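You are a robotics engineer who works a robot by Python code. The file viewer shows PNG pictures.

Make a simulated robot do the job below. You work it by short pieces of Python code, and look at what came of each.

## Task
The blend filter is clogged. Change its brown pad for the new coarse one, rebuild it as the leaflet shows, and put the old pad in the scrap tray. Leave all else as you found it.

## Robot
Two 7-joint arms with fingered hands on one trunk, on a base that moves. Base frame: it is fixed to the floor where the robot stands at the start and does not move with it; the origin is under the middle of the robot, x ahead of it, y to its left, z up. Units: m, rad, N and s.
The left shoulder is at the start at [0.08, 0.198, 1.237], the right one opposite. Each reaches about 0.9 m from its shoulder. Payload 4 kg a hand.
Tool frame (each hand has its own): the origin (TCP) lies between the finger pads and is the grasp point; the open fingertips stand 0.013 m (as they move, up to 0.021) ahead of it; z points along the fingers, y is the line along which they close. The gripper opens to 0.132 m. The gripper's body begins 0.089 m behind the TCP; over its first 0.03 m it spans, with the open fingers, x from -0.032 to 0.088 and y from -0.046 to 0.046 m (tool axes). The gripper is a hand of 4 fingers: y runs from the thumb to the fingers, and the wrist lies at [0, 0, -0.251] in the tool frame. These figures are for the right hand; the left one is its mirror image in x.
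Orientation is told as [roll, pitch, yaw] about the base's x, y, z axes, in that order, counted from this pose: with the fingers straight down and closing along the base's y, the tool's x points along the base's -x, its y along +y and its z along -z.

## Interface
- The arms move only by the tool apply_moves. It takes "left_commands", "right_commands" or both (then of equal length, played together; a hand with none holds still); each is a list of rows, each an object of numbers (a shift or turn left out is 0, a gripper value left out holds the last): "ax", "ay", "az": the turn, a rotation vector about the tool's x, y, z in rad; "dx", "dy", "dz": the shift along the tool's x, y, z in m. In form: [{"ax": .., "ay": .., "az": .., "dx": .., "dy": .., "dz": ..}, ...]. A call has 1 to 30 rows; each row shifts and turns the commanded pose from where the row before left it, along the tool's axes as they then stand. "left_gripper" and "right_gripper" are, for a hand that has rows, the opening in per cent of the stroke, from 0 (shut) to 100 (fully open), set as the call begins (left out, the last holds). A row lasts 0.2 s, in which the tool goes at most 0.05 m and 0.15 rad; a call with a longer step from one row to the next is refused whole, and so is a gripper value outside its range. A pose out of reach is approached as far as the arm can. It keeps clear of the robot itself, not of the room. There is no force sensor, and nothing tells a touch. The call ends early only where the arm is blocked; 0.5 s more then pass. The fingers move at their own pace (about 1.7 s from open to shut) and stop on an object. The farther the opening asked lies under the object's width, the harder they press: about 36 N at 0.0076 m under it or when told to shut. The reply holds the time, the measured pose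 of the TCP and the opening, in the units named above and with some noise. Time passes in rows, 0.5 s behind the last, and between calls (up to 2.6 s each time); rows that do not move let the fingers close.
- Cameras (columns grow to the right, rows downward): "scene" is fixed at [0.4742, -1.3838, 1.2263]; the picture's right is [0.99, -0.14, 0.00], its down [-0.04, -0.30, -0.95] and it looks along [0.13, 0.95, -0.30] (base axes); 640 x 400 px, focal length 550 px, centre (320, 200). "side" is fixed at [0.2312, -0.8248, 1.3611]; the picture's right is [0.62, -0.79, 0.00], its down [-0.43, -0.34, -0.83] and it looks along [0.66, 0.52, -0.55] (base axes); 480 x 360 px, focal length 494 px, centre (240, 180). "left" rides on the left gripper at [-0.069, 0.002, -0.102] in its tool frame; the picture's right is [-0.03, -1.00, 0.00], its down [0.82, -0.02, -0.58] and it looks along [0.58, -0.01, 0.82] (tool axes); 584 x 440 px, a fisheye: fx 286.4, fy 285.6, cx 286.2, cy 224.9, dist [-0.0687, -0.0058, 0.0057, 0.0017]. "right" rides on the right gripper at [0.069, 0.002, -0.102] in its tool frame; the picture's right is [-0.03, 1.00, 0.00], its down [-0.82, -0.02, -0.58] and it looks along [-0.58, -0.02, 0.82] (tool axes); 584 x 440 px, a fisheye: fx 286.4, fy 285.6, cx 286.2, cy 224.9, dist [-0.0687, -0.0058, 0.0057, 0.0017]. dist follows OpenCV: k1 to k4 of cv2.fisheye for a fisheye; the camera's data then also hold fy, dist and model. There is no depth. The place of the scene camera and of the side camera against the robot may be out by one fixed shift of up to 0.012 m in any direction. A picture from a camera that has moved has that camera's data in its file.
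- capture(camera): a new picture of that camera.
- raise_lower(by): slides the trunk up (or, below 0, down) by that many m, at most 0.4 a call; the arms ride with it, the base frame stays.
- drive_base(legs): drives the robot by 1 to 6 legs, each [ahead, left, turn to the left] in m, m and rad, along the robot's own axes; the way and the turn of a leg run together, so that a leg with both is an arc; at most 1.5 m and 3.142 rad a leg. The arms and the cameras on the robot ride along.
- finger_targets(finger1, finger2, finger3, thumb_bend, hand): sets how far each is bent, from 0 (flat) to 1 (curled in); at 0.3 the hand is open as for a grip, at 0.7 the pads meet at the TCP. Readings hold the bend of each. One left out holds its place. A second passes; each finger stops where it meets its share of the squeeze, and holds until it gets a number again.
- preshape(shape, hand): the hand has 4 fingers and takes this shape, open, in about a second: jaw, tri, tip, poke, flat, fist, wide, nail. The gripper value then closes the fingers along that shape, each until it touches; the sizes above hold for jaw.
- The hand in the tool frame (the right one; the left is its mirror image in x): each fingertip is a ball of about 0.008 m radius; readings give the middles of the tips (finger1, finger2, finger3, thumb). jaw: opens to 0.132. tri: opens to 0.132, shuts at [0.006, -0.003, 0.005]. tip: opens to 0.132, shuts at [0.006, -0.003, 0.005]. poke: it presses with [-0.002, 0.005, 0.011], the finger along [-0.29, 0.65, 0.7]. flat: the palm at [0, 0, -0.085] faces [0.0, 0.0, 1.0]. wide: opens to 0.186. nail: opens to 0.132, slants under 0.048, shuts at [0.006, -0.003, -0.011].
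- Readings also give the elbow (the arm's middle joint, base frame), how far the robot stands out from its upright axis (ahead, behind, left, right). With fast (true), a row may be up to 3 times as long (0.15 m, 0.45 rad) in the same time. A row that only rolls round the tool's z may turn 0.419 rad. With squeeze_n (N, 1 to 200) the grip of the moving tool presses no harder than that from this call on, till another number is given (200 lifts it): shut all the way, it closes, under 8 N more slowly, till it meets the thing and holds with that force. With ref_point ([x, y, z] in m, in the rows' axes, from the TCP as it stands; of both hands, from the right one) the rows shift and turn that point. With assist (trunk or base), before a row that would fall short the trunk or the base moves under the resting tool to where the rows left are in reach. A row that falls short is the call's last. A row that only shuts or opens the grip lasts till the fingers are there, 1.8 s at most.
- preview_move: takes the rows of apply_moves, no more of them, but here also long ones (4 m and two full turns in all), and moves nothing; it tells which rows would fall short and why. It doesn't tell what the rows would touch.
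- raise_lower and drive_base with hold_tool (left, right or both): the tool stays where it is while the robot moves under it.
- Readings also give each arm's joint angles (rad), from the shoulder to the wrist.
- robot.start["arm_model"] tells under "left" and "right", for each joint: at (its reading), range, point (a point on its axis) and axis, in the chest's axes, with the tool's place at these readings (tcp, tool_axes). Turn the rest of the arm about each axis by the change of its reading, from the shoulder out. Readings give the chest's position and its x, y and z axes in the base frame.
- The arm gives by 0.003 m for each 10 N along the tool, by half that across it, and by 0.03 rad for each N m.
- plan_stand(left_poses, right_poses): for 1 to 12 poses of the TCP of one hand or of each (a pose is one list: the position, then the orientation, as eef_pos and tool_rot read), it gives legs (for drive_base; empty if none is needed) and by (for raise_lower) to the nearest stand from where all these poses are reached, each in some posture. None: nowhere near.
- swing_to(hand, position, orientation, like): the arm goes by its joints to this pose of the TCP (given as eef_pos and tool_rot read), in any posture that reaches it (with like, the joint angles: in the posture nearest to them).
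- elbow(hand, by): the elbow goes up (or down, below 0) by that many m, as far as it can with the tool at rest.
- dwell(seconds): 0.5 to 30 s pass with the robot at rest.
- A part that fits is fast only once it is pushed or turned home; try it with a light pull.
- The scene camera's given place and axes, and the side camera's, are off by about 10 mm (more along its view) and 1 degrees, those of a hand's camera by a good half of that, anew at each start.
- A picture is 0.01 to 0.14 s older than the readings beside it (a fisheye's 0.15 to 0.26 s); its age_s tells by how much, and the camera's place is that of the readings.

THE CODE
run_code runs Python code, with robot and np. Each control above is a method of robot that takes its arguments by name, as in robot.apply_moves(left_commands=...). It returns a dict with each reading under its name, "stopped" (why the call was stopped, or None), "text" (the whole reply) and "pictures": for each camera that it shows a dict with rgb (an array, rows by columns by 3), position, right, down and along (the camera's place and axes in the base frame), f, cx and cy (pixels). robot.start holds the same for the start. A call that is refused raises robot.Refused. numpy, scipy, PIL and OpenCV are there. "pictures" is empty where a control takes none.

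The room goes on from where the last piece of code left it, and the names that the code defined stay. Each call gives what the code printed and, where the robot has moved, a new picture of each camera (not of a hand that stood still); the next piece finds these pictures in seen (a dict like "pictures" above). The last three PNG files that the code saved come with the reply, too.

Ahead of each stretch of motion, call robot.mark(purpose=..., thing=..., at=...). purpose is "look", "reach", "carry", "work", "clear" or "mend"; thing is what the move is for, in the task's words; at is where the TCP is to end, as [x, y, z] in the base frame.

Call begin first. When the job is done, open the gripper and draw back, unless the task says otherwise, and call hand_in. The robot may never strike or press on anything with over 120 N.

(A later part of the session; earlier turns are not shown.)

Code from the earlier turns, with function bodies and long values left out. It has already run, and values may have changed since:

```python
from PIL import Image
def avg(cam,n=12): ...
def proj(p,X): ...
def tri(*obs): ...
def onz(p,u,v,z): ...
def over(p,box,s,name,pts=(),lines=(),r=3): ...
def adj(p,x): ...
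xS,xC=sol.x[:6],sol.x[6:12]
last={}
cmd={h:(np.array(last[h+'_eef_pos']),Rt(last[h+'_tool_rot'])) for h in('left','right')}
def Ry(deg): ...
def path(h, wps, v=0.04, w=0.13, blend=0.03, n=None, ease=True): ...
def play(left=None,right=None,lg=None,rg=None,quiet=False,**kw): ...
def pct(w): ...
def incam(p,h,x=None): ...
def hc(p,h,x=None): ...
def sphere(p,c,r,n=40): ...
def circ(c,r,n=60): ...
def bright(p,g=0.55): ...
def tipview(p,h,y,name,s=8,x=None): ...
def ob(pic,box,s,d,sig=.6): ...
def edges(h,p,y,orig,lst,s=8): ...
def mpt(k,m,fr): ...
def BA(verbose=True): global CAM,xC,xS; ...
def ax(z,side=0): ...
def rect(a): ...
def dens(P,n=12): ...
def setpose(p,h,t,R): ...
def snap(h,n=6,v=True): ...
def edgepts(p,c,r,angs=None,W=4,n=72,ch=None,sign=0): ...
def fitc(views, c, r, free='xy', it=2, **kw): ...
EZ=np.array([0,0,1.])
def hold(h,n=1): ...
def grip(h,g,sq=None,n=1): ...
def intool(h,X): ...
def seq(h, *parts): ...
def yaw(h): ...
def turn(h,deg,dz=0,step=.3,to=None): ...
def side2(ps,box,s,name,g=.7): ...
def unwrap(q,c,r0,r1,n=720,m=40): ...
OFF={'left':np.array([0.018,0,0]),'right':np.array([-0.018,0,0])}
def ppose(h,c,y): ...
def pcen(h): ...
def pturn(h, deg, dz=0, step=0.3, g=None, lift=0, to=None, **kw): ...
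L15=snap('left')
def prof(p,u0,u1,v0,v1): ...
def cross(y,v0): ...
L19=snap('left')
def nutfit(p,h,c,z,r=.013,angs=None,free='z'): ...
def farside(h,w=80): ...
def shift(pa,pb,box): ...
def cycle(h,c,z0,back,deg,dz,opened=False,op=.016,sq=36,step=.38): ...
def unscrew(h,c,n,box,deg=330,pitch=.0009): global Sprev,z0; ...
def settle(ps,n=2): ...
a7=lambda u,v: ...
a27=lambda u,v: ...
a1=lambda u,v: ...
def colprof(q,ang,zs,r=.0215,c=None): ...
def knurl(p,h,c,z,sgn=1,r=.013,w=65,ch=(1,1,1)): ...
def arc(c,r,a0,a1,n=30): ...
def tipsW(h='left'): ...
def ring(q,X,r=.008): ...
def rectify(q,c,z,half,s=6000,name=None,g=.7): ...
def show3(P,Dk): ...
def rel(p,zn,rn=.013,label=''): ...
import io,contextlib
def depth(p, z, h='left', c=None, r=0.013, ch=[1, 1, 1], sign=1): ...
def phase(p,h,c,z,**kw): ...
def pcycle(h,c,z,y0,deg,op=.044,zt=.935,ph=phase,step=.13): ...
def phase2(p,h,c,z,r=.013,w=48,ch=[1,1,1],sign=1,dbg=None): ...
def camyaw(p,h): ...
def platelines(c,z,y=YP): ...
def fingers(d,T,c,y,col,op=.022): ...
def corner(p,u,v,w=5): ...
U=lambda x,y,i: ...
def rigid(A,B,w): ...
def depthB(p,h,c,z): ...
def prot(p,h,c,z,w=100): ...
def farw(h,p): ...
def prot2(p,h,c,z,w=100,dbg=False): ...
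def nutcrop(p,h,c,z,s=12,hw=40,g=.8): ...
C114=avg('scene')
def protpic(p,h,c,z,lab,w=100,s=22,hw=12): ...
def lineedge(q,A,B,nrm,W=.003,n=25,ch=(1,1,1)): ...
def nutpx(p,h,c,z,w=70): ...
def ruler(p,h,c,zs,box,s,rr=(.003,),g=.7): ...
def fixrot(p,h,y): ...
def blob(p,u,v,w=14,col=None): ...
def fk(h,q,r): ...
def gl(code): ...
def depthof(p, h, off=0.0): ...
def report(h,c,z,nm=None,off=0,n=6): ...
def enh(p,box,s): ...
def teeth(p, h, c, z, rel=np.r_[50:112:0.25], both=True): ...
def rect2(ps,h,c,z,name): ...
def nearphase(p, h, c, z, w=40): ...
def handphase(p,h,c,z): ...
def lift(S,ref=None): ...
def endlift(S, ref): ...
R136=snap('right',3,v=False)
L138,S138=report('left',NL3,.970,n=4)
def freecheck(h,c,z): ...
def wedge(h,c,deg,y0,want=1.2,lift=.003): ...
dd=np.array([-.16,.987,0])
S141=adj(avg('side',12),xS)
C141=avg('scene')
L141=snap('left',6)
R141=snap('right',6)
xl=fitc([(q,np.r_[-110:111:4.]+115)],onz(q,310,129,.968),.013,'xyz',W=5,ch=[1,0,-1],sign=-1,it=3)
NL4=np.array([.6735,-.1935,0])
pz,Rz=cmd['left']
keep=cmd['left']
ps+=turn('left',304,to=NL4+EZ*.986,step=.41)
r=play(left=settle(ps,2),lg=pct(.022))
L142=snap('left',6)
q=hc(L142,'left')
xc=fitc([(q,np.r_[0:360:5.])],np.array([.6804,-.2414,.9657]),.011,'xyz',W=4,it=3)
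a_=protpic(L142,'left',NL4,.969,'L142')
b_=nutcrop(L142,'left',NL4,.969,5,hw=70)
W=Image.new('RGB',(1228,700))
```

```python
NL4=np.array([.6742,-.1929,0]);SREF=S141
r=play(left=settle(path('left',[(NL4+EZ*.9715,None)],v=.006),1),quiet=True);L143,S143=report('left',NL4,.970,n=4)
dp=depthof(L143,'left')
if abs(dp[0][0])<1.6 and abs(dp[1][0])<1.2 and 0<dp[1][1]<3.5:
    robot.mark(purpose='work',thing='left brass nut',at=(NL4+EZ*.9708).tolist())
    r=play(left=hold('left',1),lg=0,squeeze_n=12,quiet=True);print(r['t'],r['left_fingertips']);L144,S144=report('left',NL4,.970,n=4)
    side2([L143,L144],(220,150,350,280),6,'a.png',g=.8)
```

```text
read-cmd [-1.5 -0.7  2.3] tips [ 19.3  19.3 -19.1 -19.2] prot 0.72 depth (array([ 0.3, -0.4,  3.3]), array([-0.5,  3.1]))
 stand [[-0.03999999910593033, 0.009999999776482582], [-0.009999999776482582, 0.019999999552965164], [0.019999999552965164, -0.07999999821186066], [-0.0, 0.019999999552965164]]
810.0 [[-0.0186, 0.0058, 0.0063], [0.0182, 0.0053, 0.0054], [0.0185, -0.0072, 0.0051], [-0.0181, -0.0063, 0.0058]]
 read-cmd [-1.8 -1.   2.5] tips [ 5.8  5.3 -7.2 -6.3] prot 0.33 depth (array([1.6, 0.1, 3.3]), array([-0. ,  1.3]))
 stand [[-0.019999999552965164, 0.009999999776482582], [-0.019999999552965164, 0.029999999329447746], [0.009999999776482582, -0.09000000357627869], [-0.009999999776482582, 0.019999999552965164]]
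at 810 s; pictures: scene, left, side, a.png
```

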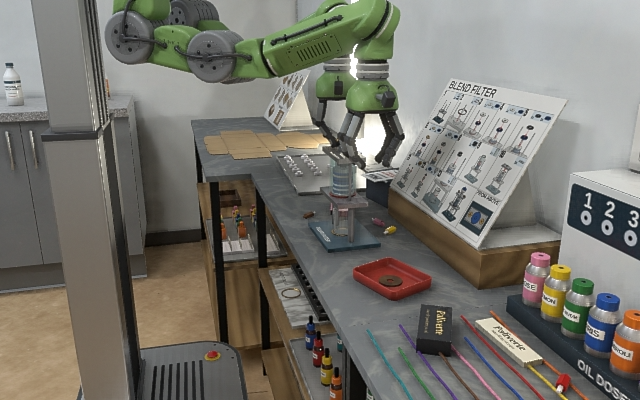

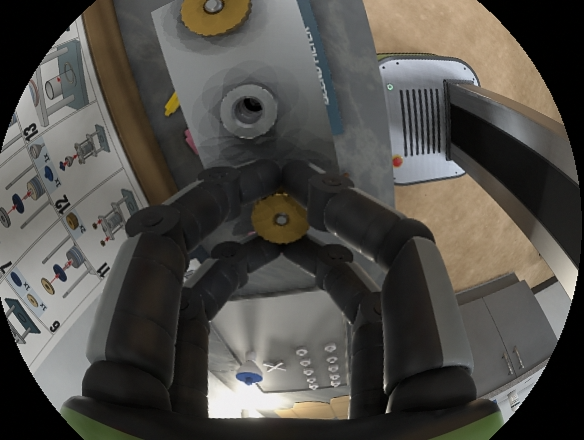

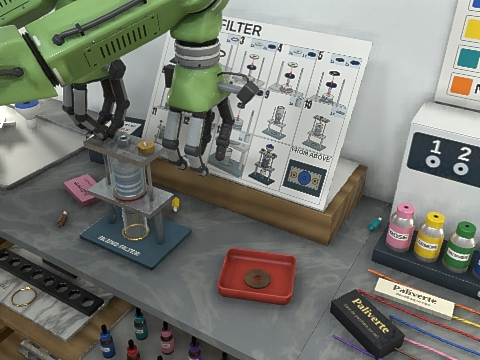

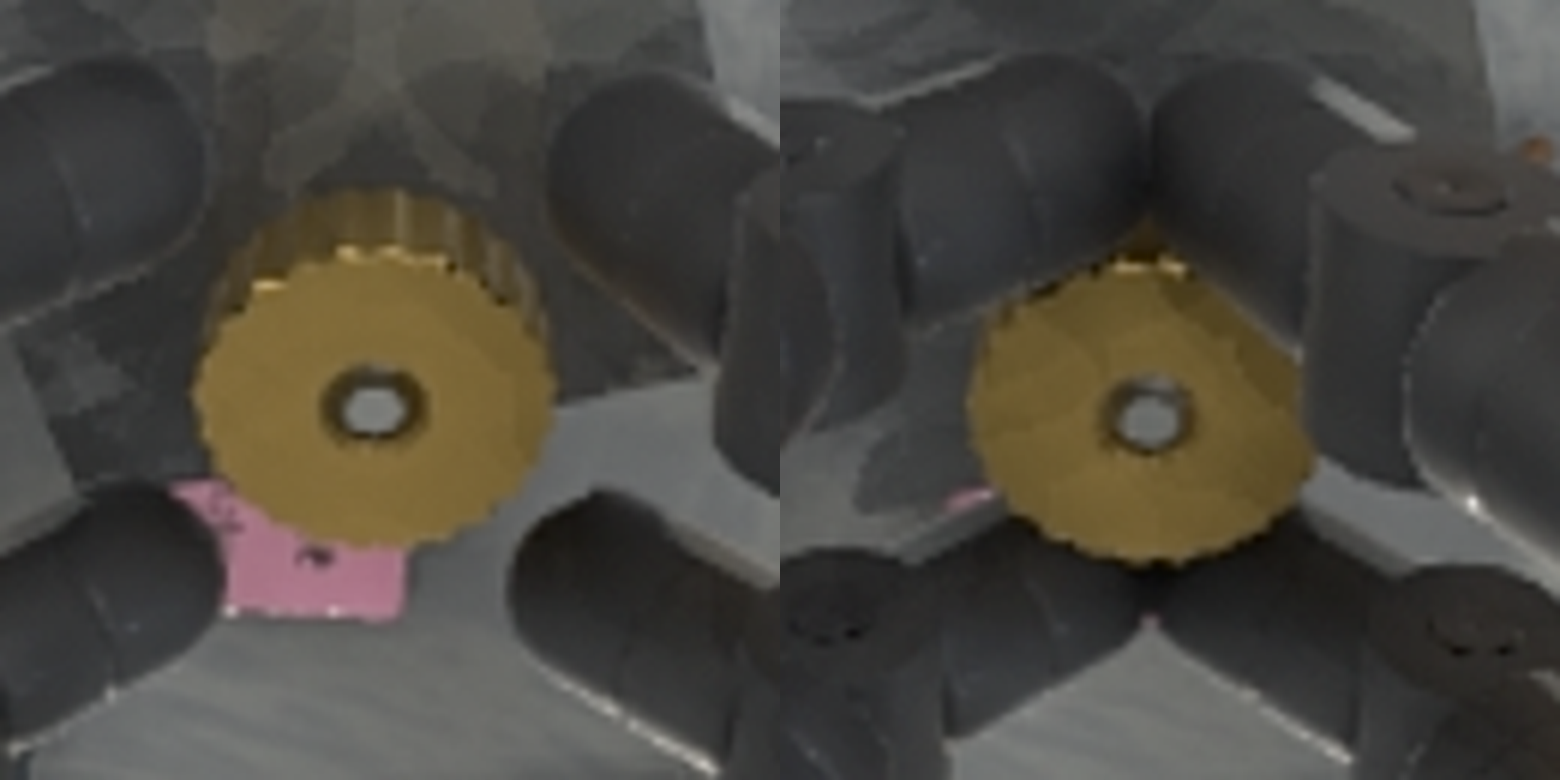

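```python
def gripok(h,p,S):
    tp=np.array(last[h+'_fingertips']);sh=np.abs(shift(SREF,S,(140,180,170,215))).max()
    return np.abs(tp[:,1]).max()<.0095 and np.abs(tp[:,2]-.004).max()<.004 and sh<.35
r=play(left=turn('left',-110,dz=-.0003,step=.36),quiet=True);L145,S145=report('left',NL4,.970,n=3);PR=[L144,L145]
if gripok('left',L145,S145):
    r=play(left=settle(turn('left',-217,dz=-.0006,step=.36),1),quiet=True);L146,S146=report('left',NL4,.970,n=4);PR.append(L146)
W=Image.new('RGB',(1600,1400))
for i,p in enumerate(PR): W.paste(enh(p,(242,185,322,255),10),(800*(i%2),700*(i//2)))
W.save('a.png')
```

```text
read-cmd [-1.5 -1.8  3.6] tips [ 5.8  4.  -7.2 -4.2] prot 0.68 depth (array([-0.4,  0. ,  1.2]), array([-0. ,  1.5]))
 stand [[0.0, 0.019999999552965164], [0.0, 0.009999999776482582], [0.009999999776482582, -0.09000000357627869], [-0.019999999552965164, 0.019999999552965164]]
 read-cmd [-2.4 -2.7  3.3] tips [ 5.8  4.  -7.2 -4.2] prot 1.35 depth (array([-1.3,  0. , -0.1]), array([-0.1,  1.3]))
 stand [[-0.009999999776482582, 0.029999999329447746], [-0.0, 0.009999999776482582], [-0.05000000074505806, -0.019999999552965164], [0.019999999552965164, 0.009999999776482582]]
at 815 s; pictures: scene, left, side, a.png
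```

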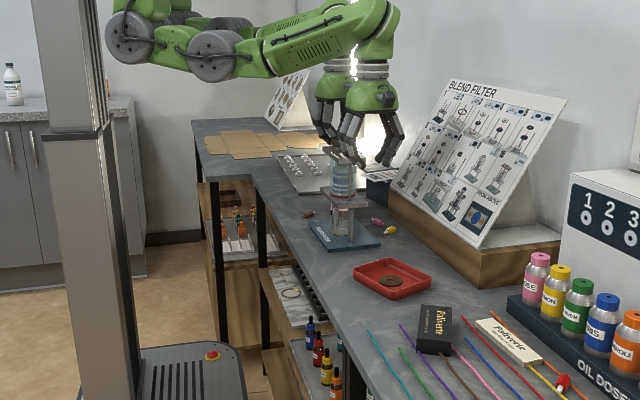

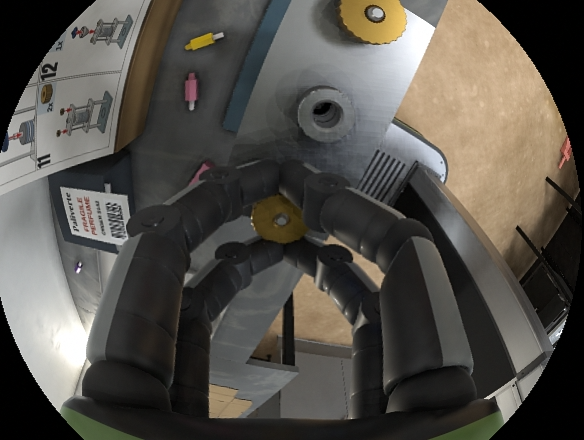

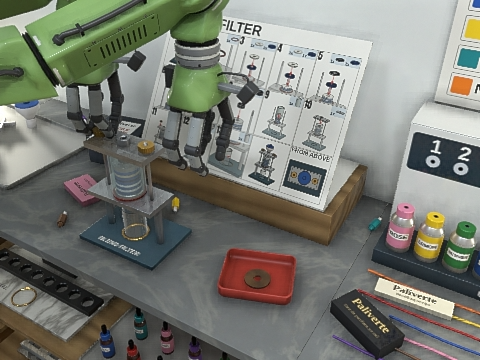

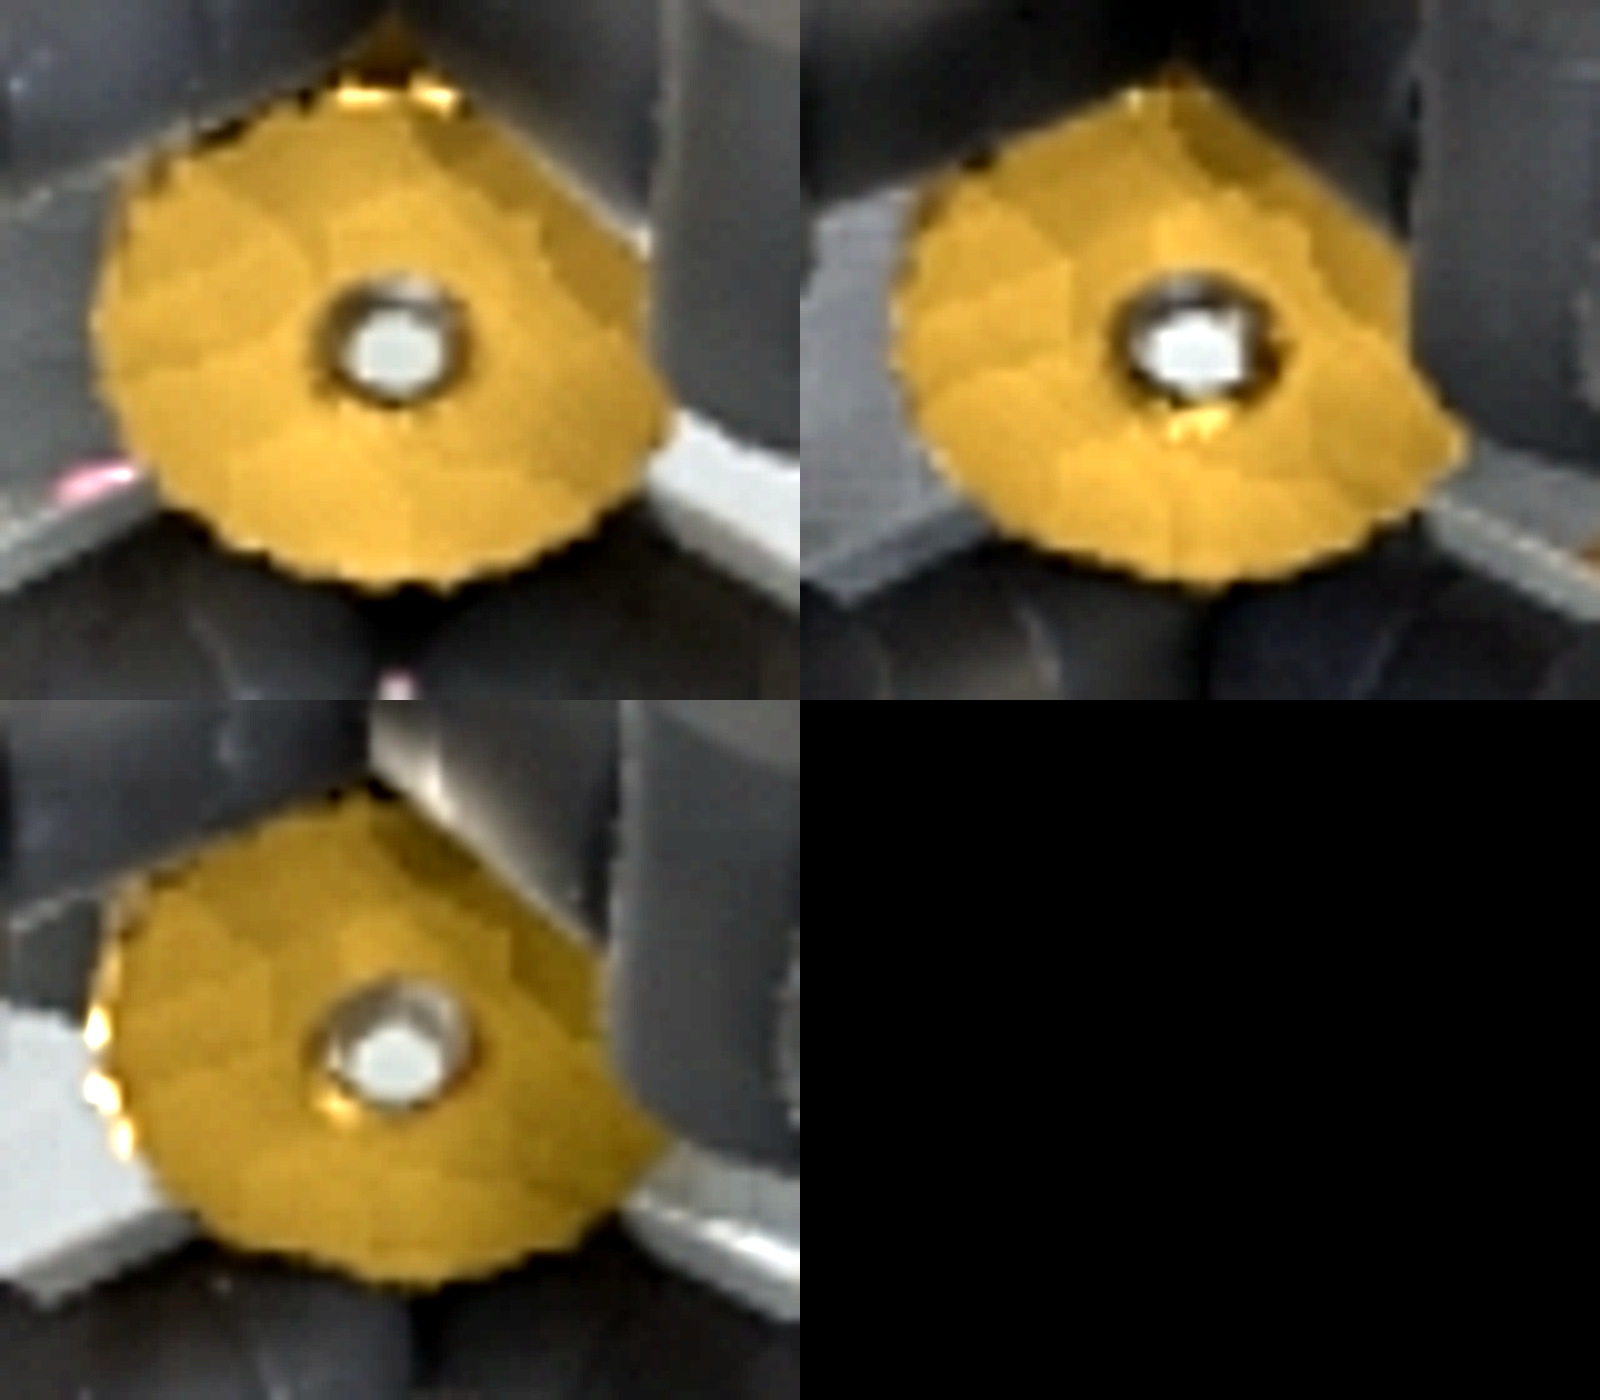

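```python
def wedge2(h,c,deg,y0,want=2.2,lift=.001):
    pz,Rz=cmd[h]
    play(**{h:settle([(pz+EZ*lift,Rz)],2),h[0]+'g':pct(.022)},quiet=True)
    ok,p,dp=freecheck(h,c,pz[2])
    if not ok: return None
    play(**{h:settle(turn(h,(y0-yaw(h))%360,to=c+EZ*(pz[2]+lift*.5),step=.41),1)},quiet=True)
    p=snap(h,4,v=False);dp=depthof(p,h);d_=(dp[0][2]+2*dp[1][1])/3;print('  open',dp,'prot',prot2(p,h,c,pz[2]-.002))
    if abs(dp[0][0])>2 or abs(dp[1][0])>1.5 or not .5<d_<5.5: return [p]
    pz,Rz=cmd[h];dz=-max(d_-want,0)/1000
    if dz<-.0007: play(**{h:[(pz+EZ*dz,Rz)]*4,h[0]+'g':0},squeeze_n=12,quiet=True)
    else: play(**{h:hold(h,1),h[0]+'g':0},squeeze_n=12,quiet=True)
    a_,S=report(h,c,pz[2]-.002,n=3)
    if not gripok(h,a_,S) or depthof(a_,h)[1][1]<-1: return [p,a_]
    r=play(**{h:settle(turn(h,-deg,dz=-.0008*deg/330,step=.36),1)},quiet=True);print('t',r['t'],'cmd z',round(cmd[h][0][2],4))
    return [p,a_,report(h,c,pz[2]-.002,n=4)[0]]
def sheet(PR,box=(242,185,322,255),name='a.png'):
    W=Image.new('RGB',(1600,700*((len(PR)+1)//2)))
    for i,p in enumerate(PR): W.paste(enh(p,box,10),(800*(i%2),700*(i//2)))
    W.save(name)
o=wedge2('left',NL4,327,262)
if o: sheet(o)
```

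```text
free? True tips [ 19.   19.5 -19.  -18.8] depth (array([ 0.7, -0.2,  3.9]), array([-0.2,  3.2])) stand 0.02 prot 1.56
  open (array([-0.1, -0.3,  3. ]), array([-0.4,  3.4])) prot 0.0
 read-cmd [-0.7 -0.4  5.2] tips [ 6.7  8.  -6.  -6.5] prot -0.02 depth (array([0.5, 0.2, 1.5]), array([0.2, 0.6]))
 stand [[0.0, 0.009999999776482582], [-0.019999999552965164, 0.009999999776482582], [-0.009999999776482582, -0.10999999940395355], [-0.009999999776482582, 0.019999999552965164]]
t 824.6 cmd z 0.9692
 read-cmd [-0.5 -0.3  5.8] tips [ 4.2  6.4 -5.2 -5.5] prot 0.97 depth (array([-0.2,  0.2,  1.6]), array([0. , 1.9]))
 stand [[0.009999999776482582, 0.019999999552965164], [-0.0, 0.009999999776482582], [-0.019999999552965164, -0.05000000074505806], [-0.05000000074505806, -0.05000000074505806]]
at 825 s; pictures: scene, side, a.png
```

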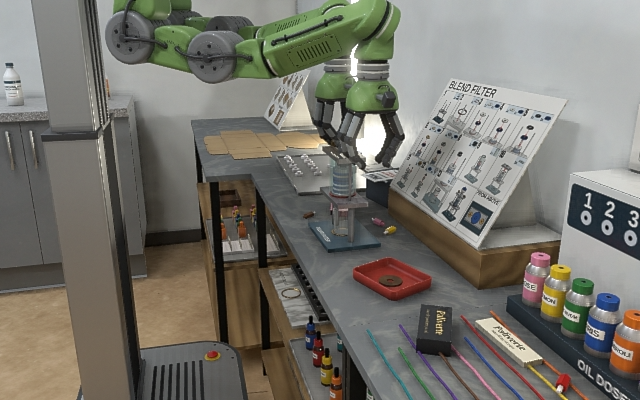

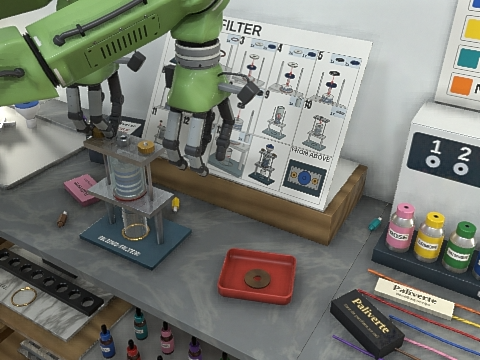

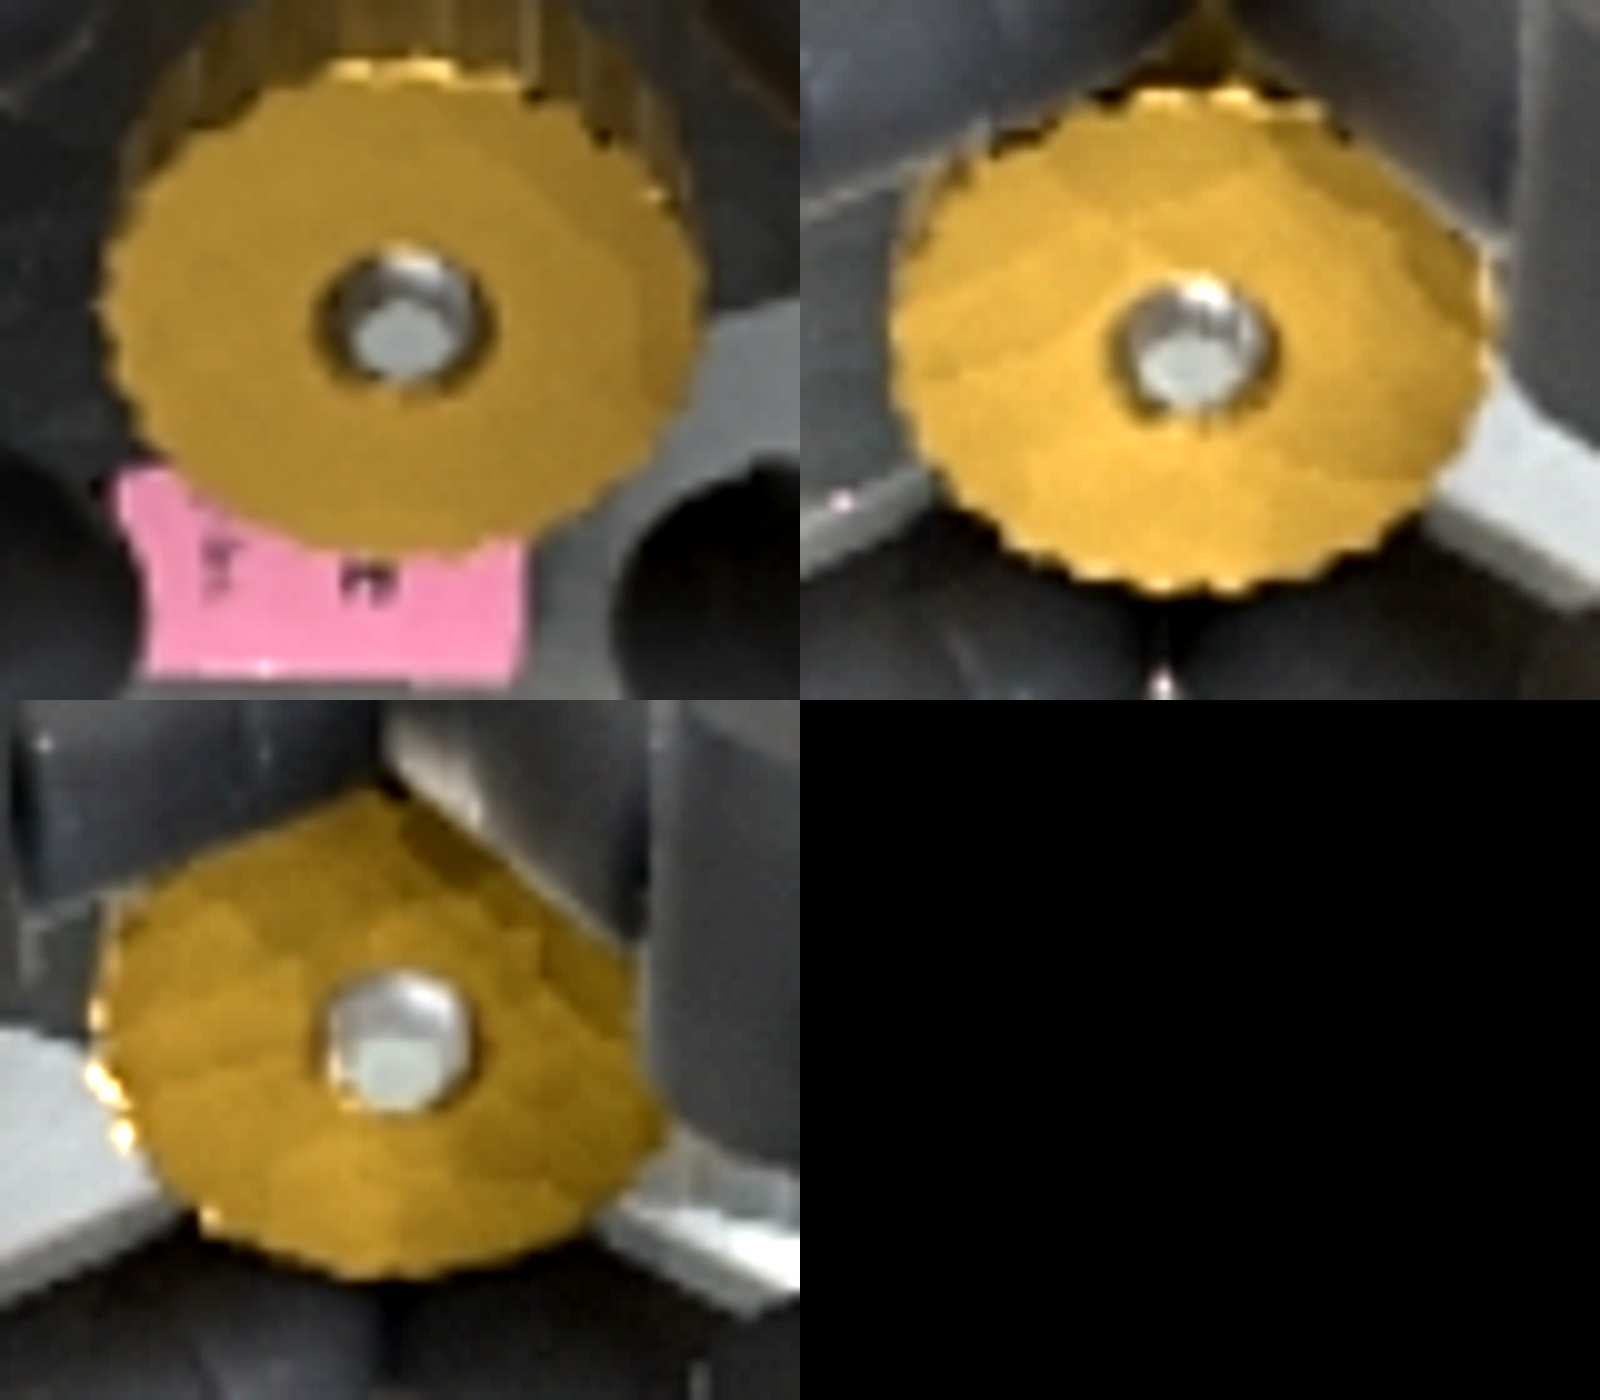

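```python
L147=o[-1];o=wedge2('left',NL4,327,262,want=2.4)
if o: sheet(o+[L19])
```

```text
free? True tips [ 19.5  19.3 -19.  -19.2] depth (array([ 0.3, -0.5,  4.5]), array([-0.4,  4.7])) stand 0.06 prot 1.22
  open (array([-0. ,  0.4,  3.8]), array([0.4, 4.2])) prot 0.65
 read-cmd [-2.6 -2.   6.4] tips [ 8.5  8.6 -7.2 -7.1] prot -0.39 depth (array([0.6, 0.5, 2.8]), array([0.5, 2. ]))
 stand [[0.019999999552965164, 0.0], [-0.019999999552965164, 0.0], [0.029999999329447746, -0.10000000149011612], [-0.029999999329447746, -0.0]]
t 834.0 cmd z 0.9673
 read-cmd [-0.5 -0.9  5.7] tips [ 6.8  4.2 -4.6 -6. ] prot 2.87 depth (array([-0.4, -0.1,  1.5]), array([-0.1,  1.9]))
 stand [[0.009999999776482582, -0.009999999776482582], [-0.0, 0.0], [-0.03999999910593033, -0.03999999910593033], [-0.009999999776482582, -0.03999999910593033]]
at 834 s; pictures: scene, side, a.png
```

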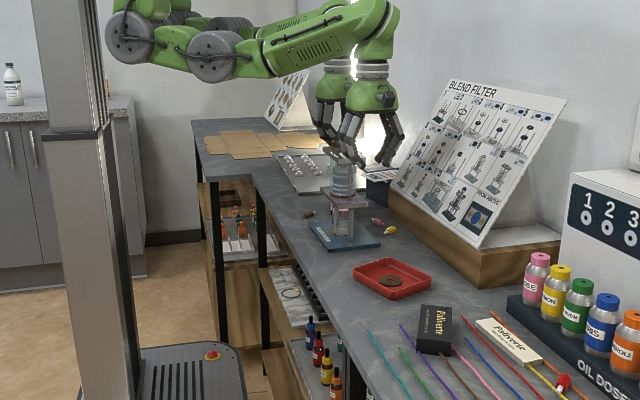

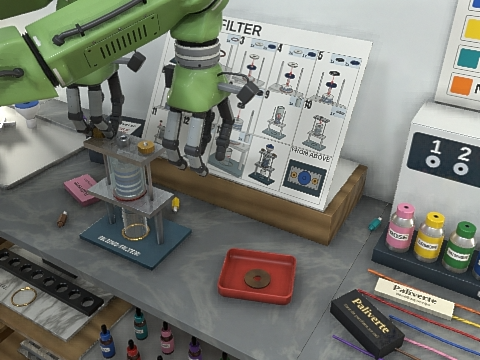

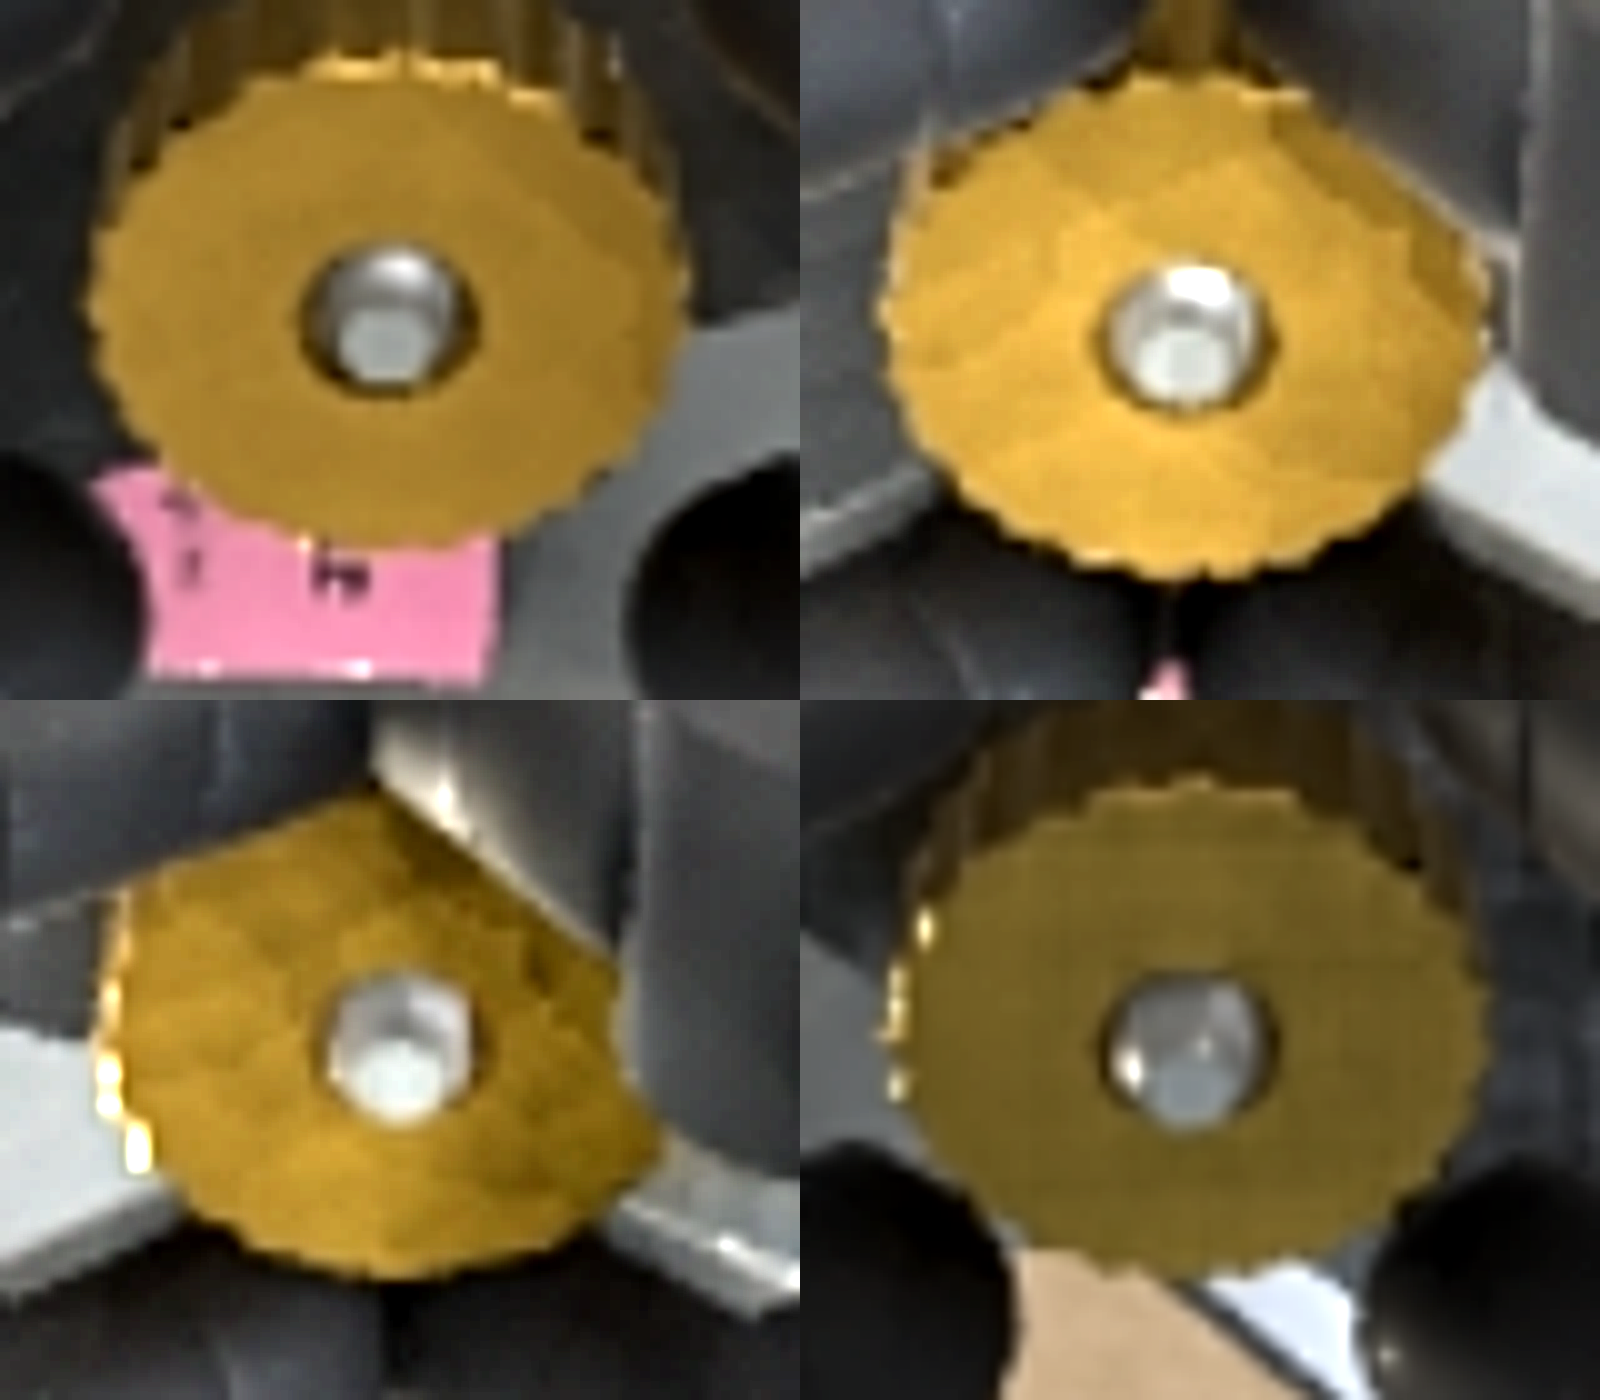

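```python
L148=o[-1];o=wedge2('left',NL4,277.5,262,want=2.6,lift=.0015)
if o: sheet(o+[L19]);L149=o[-1]
S149=adj(avg('side',10),xS)
```

```text
free? True tips [ 19.1  18.  -19.1 -19.1] depth (array([-0.9, -0.3,  4.5]), array([-0.3,  6.3])) stand 0.03 prot 0.57
  open (array([-0.2, -0.5,  2.6]), array([-0.6,  3.1])) prot 1.35
 read-cmd [-0.7 -1.8  4.6] tips [ 7.4  6.2 -6.8 -5.9] prot 0.08 depth (array([ 1.7, -0.1,  4.5]), array([-0.2,  2.4]))
 stand [[0.019999999552965164, 0.009999999776482582], [-0.0, 0.009999999776482582], [-0.05999999865889549, -0.15000000596046448], [-0.019999999552965164, 0.009999999776482582]]
t 843.6 cmd z 0.9674
 read-cmd [-2.1 -2.3  6.1] tips [ 7.4  4.3 -6.8 -3.8] prot 4.41 depth (array([-0.1,  0.1,  2.6]), array([0.2, 2.8]))
 stand [[-0.019999999552965164, 0.019999999552965164], [-0.009999999776482582, 0.0], [-0.009999999776482582, -0.019999999552965164], [-0.029999999329447746, -0.019999999552965164]]
at 844 s; pictures: scene, left, side, a.png
```

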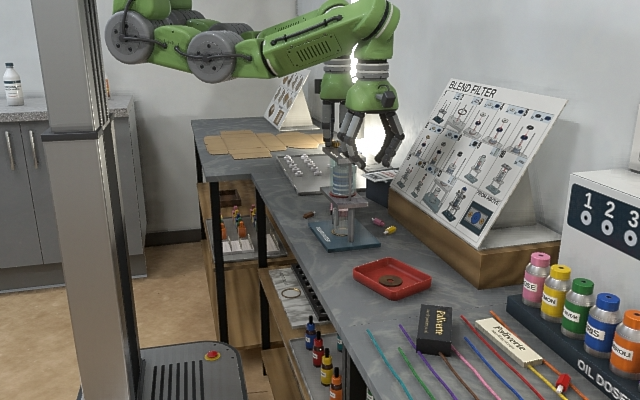

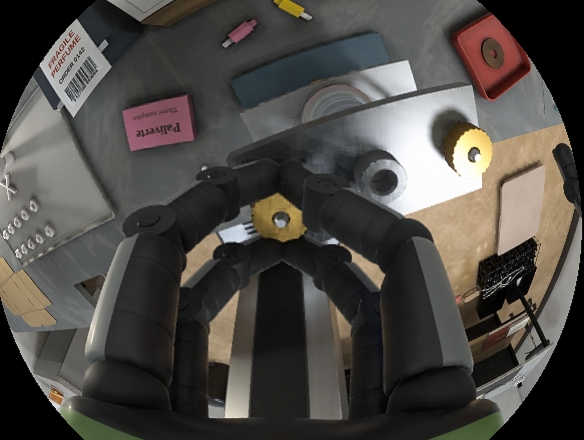

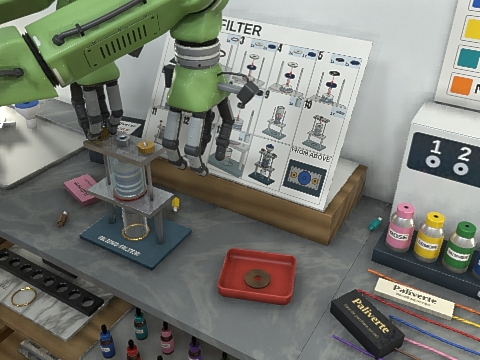

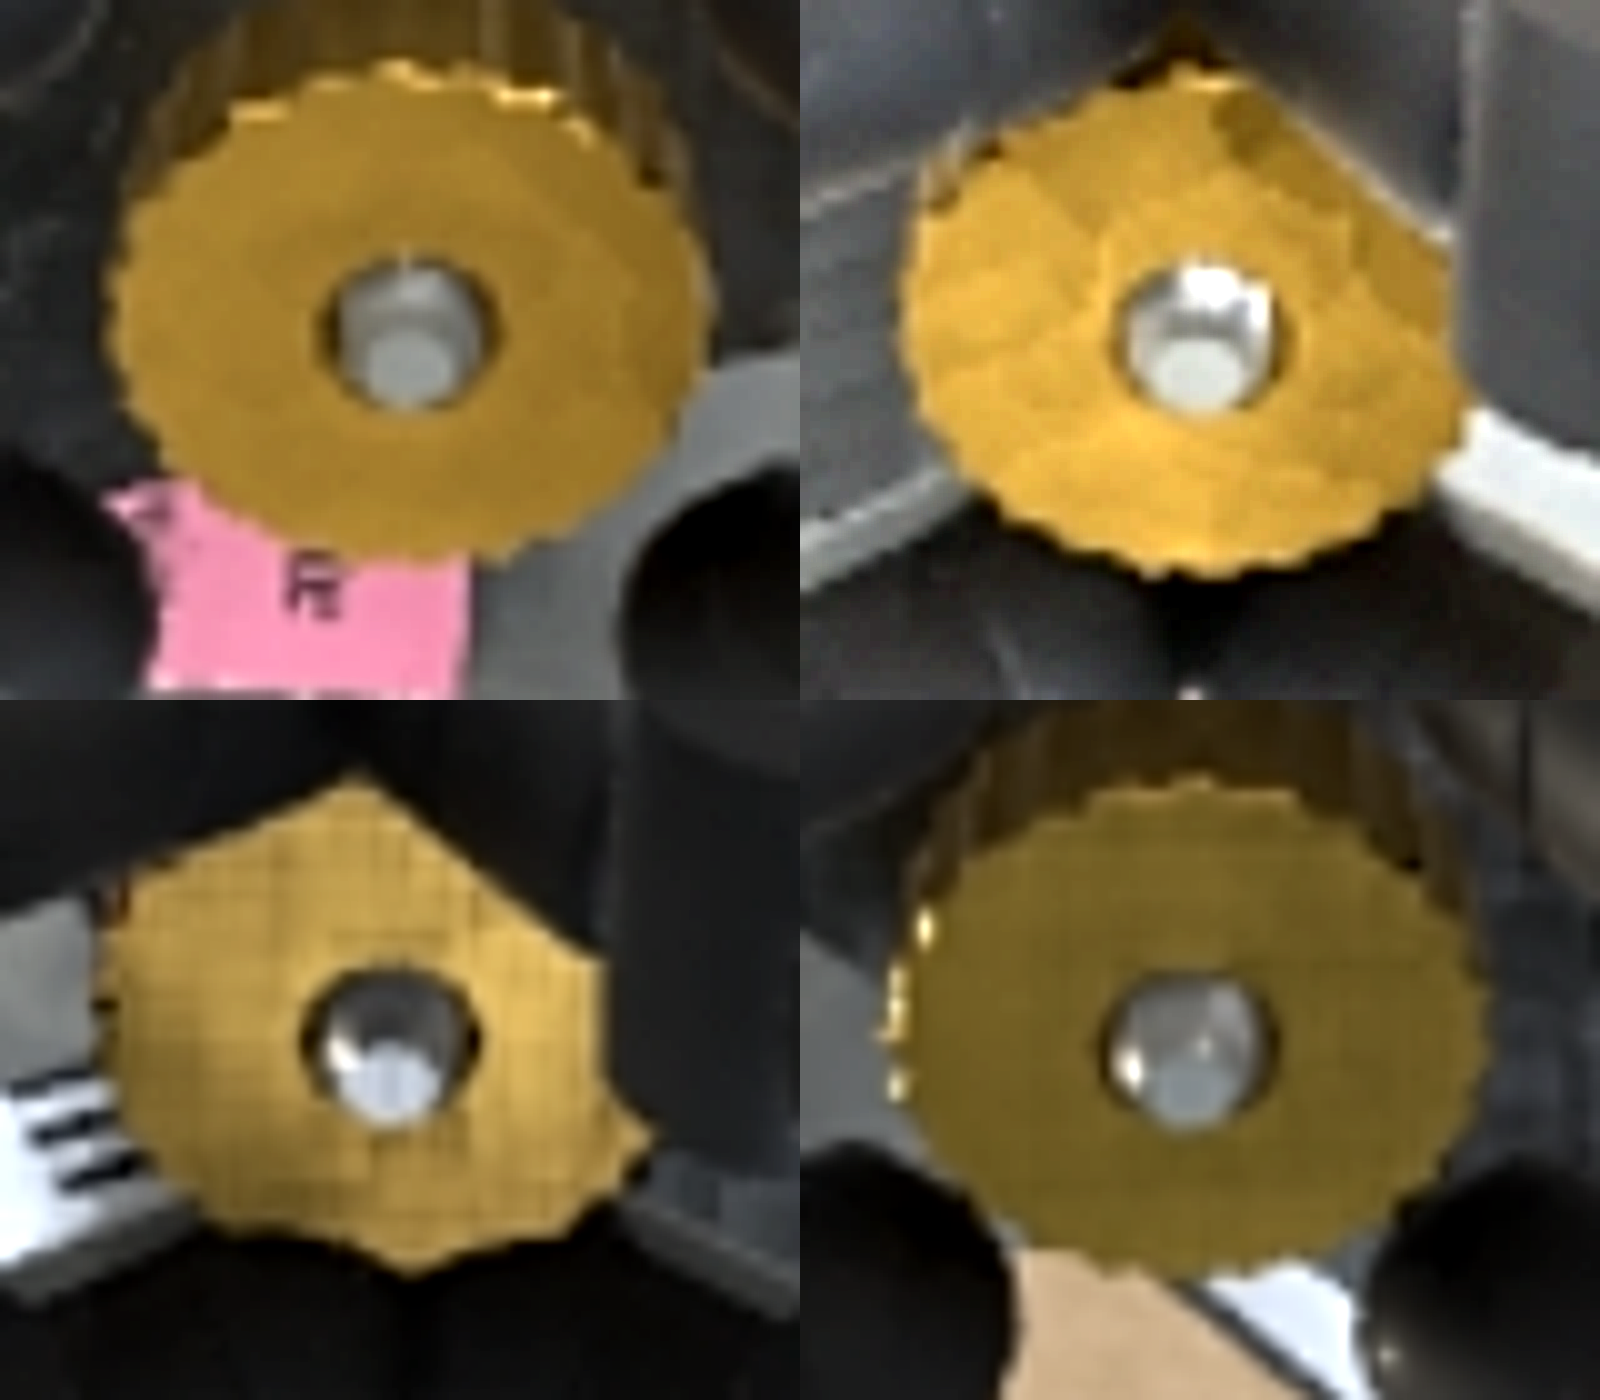

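```python
h='left';pz,Rz=cmd[h]
play(left=settle([(pz+EZ*.0015,Rz)],2),lg=pct(.022),quiet=True)
ok,L150,dp=freecheck(h,NL4,.966)
if ok:
    robot.mark(purpose='reach',thing='left brass nut',at=ppose(h,NL4+EZ*.967,135)[0].tolist())
    play(left=turn(h,108-yaw(h),step=.38),quiet=True)
    zc=cmd[h][0][2];ze=zc-max(dp[1][1]/1000-.0035,0);ps=[]
    for y_,s_,z_ in((115,0,zc),(122,.25,zc),(128,.65,zc),(133,.92,(zc+ze)/2),(135,1,ze)):
        R_=Ry(y_);ps.append((NL4+EZ*z_-R_@OFF[h]*s_,R_))
    r=play(left=settle(ps,1),lg=pct(.038),quiet=True);L151,S151=report(h,NL4,.965,off=1,n=6);print(cmd[h][0],nearphase(L151,h,NL4,.965))
    sheet([L15,L151],box=(242,215,322,285))
```

```text
free? True tips [ 18.9  18.7 -18.6 -18.9] depth (array([ 1.7, -0.4,  6.7]), array([-0.3,  5.2])) stand 0.07 prot 4.06
 read-cmd [-0.6 -1.   7.2] tips [ 27.3  27.  -27.  -27. ] prot 3.02 depth (array([1.4, 0.4, 3.6]), array([0.4, 2.3]))
 stand [[0.009999999776482582, -0.009999999776482582], [-0.019999999552965164, -0.0], [-0.0, -0.05000000074505806], [-0.09000000357627869, -0.03999999910593033]]
[ 0.6615 -0.1802  0.9672] [(8.1, 0.053), (9.0, 0.144)]
at 848 s; pictures: scene, left, side, a.png
```

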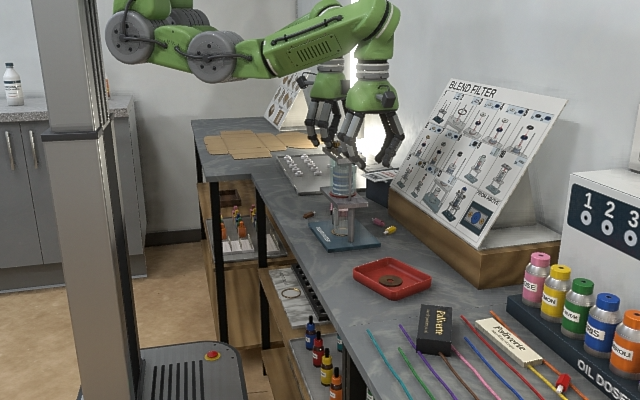

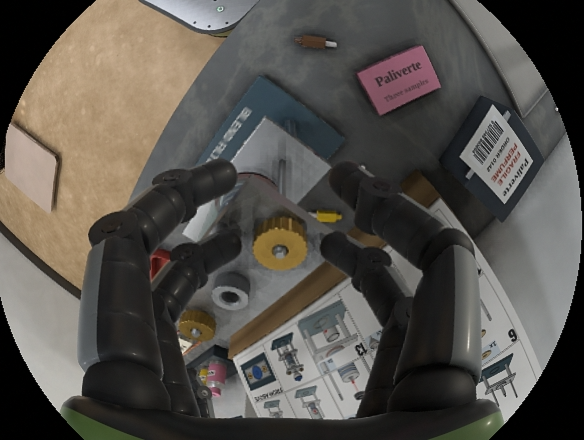

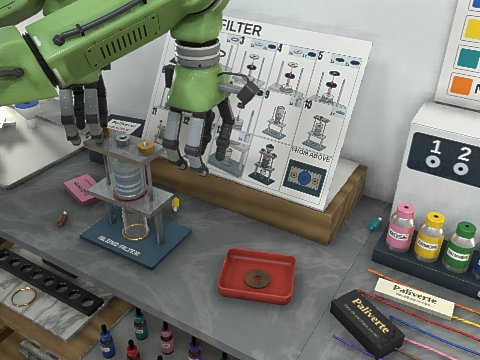

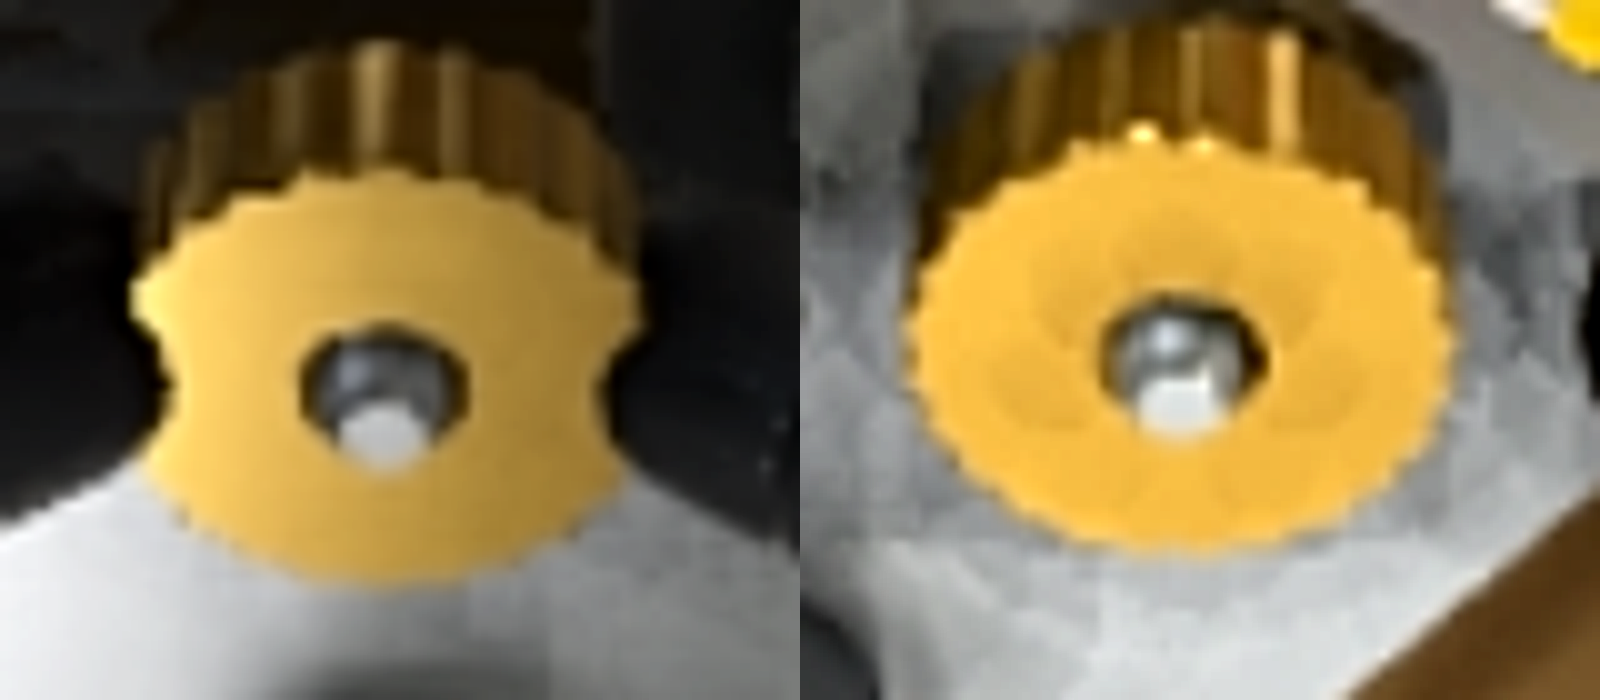

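```python
h='left';pz,Rz=cmd[h];tgt=pz+Rz@np.array([.0003,.0003,0])-EZ*.001
robot.mark(purpose='work',thing='left brass nut',at=ppose(h,NL4+EZ*.9662,90)[0].tolist())
r=play(left=[(tgt,Rz)]*6,lg=0,squeeze_n=200,quiet=True);p,S=report(h,NL4,.965,off=1,n=5);PR=[p];print(last['left_fingertips'])
def pinchsteps(h,c,z,PR,n,step=22.5):
    h0=handphase(PR[-1],h,c,z);print('start',h0);h0=h0[0]
    for k_ in range(n):
        with contextlib.redirect_stdout(io.StringIO()): r=pturn(h,-step,step=.12)
        p,S=report(h,c,z,off=1,n=5);PR.append(p);hp=handphase(p,h,c,z);print(round(yaw(h),1),hp,'yaw err',round(np.degrees(r[h+'_tool_rot'][2])-yaw(h),2))
        if abs((hp[0]-h0+7.5)%15-7.5)>2.5 or np.abs(shift(SREF,S,(140,180,170,215))).max()>.4 or np.abs(np.array(last[h+'_fingertips'])[1:3,1]).min()<.014: break
tp=np.abs(np.array(last['left_fingertips'])[:,1])
if .014<tp[1]<.0178 and .014<tp[2]<.0178: pinchsteps(h,NL4,.965,PR,3)
sheet(PR,box=(242,215,322,285))
```

```text
read-cmd [-1.1 -1.3  6.7] tips [  3.7  14.7 -13.5  -4.2] prot 3.23 depth (array([0.2, 0.5, 2.6]), array([0.6, 2.5]))
 stand [[-0.019999999552965164, 0.019999999552965164], [-0.029999999329447746, 0.029999999329447746], [-0.009999999776482582, -0.03999999910593033], [-0.05000000074505806, -0.029999999329447746]]
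[[-0.0166, 0.0037, 0.0029], [0.0173, 0.0147, 0.0046], [0.0177, -0.0135, 0.0047], [-0.0185, -0.0042, 0.0031]]
at 850 s; pictures: scene, left, side, a.png
```

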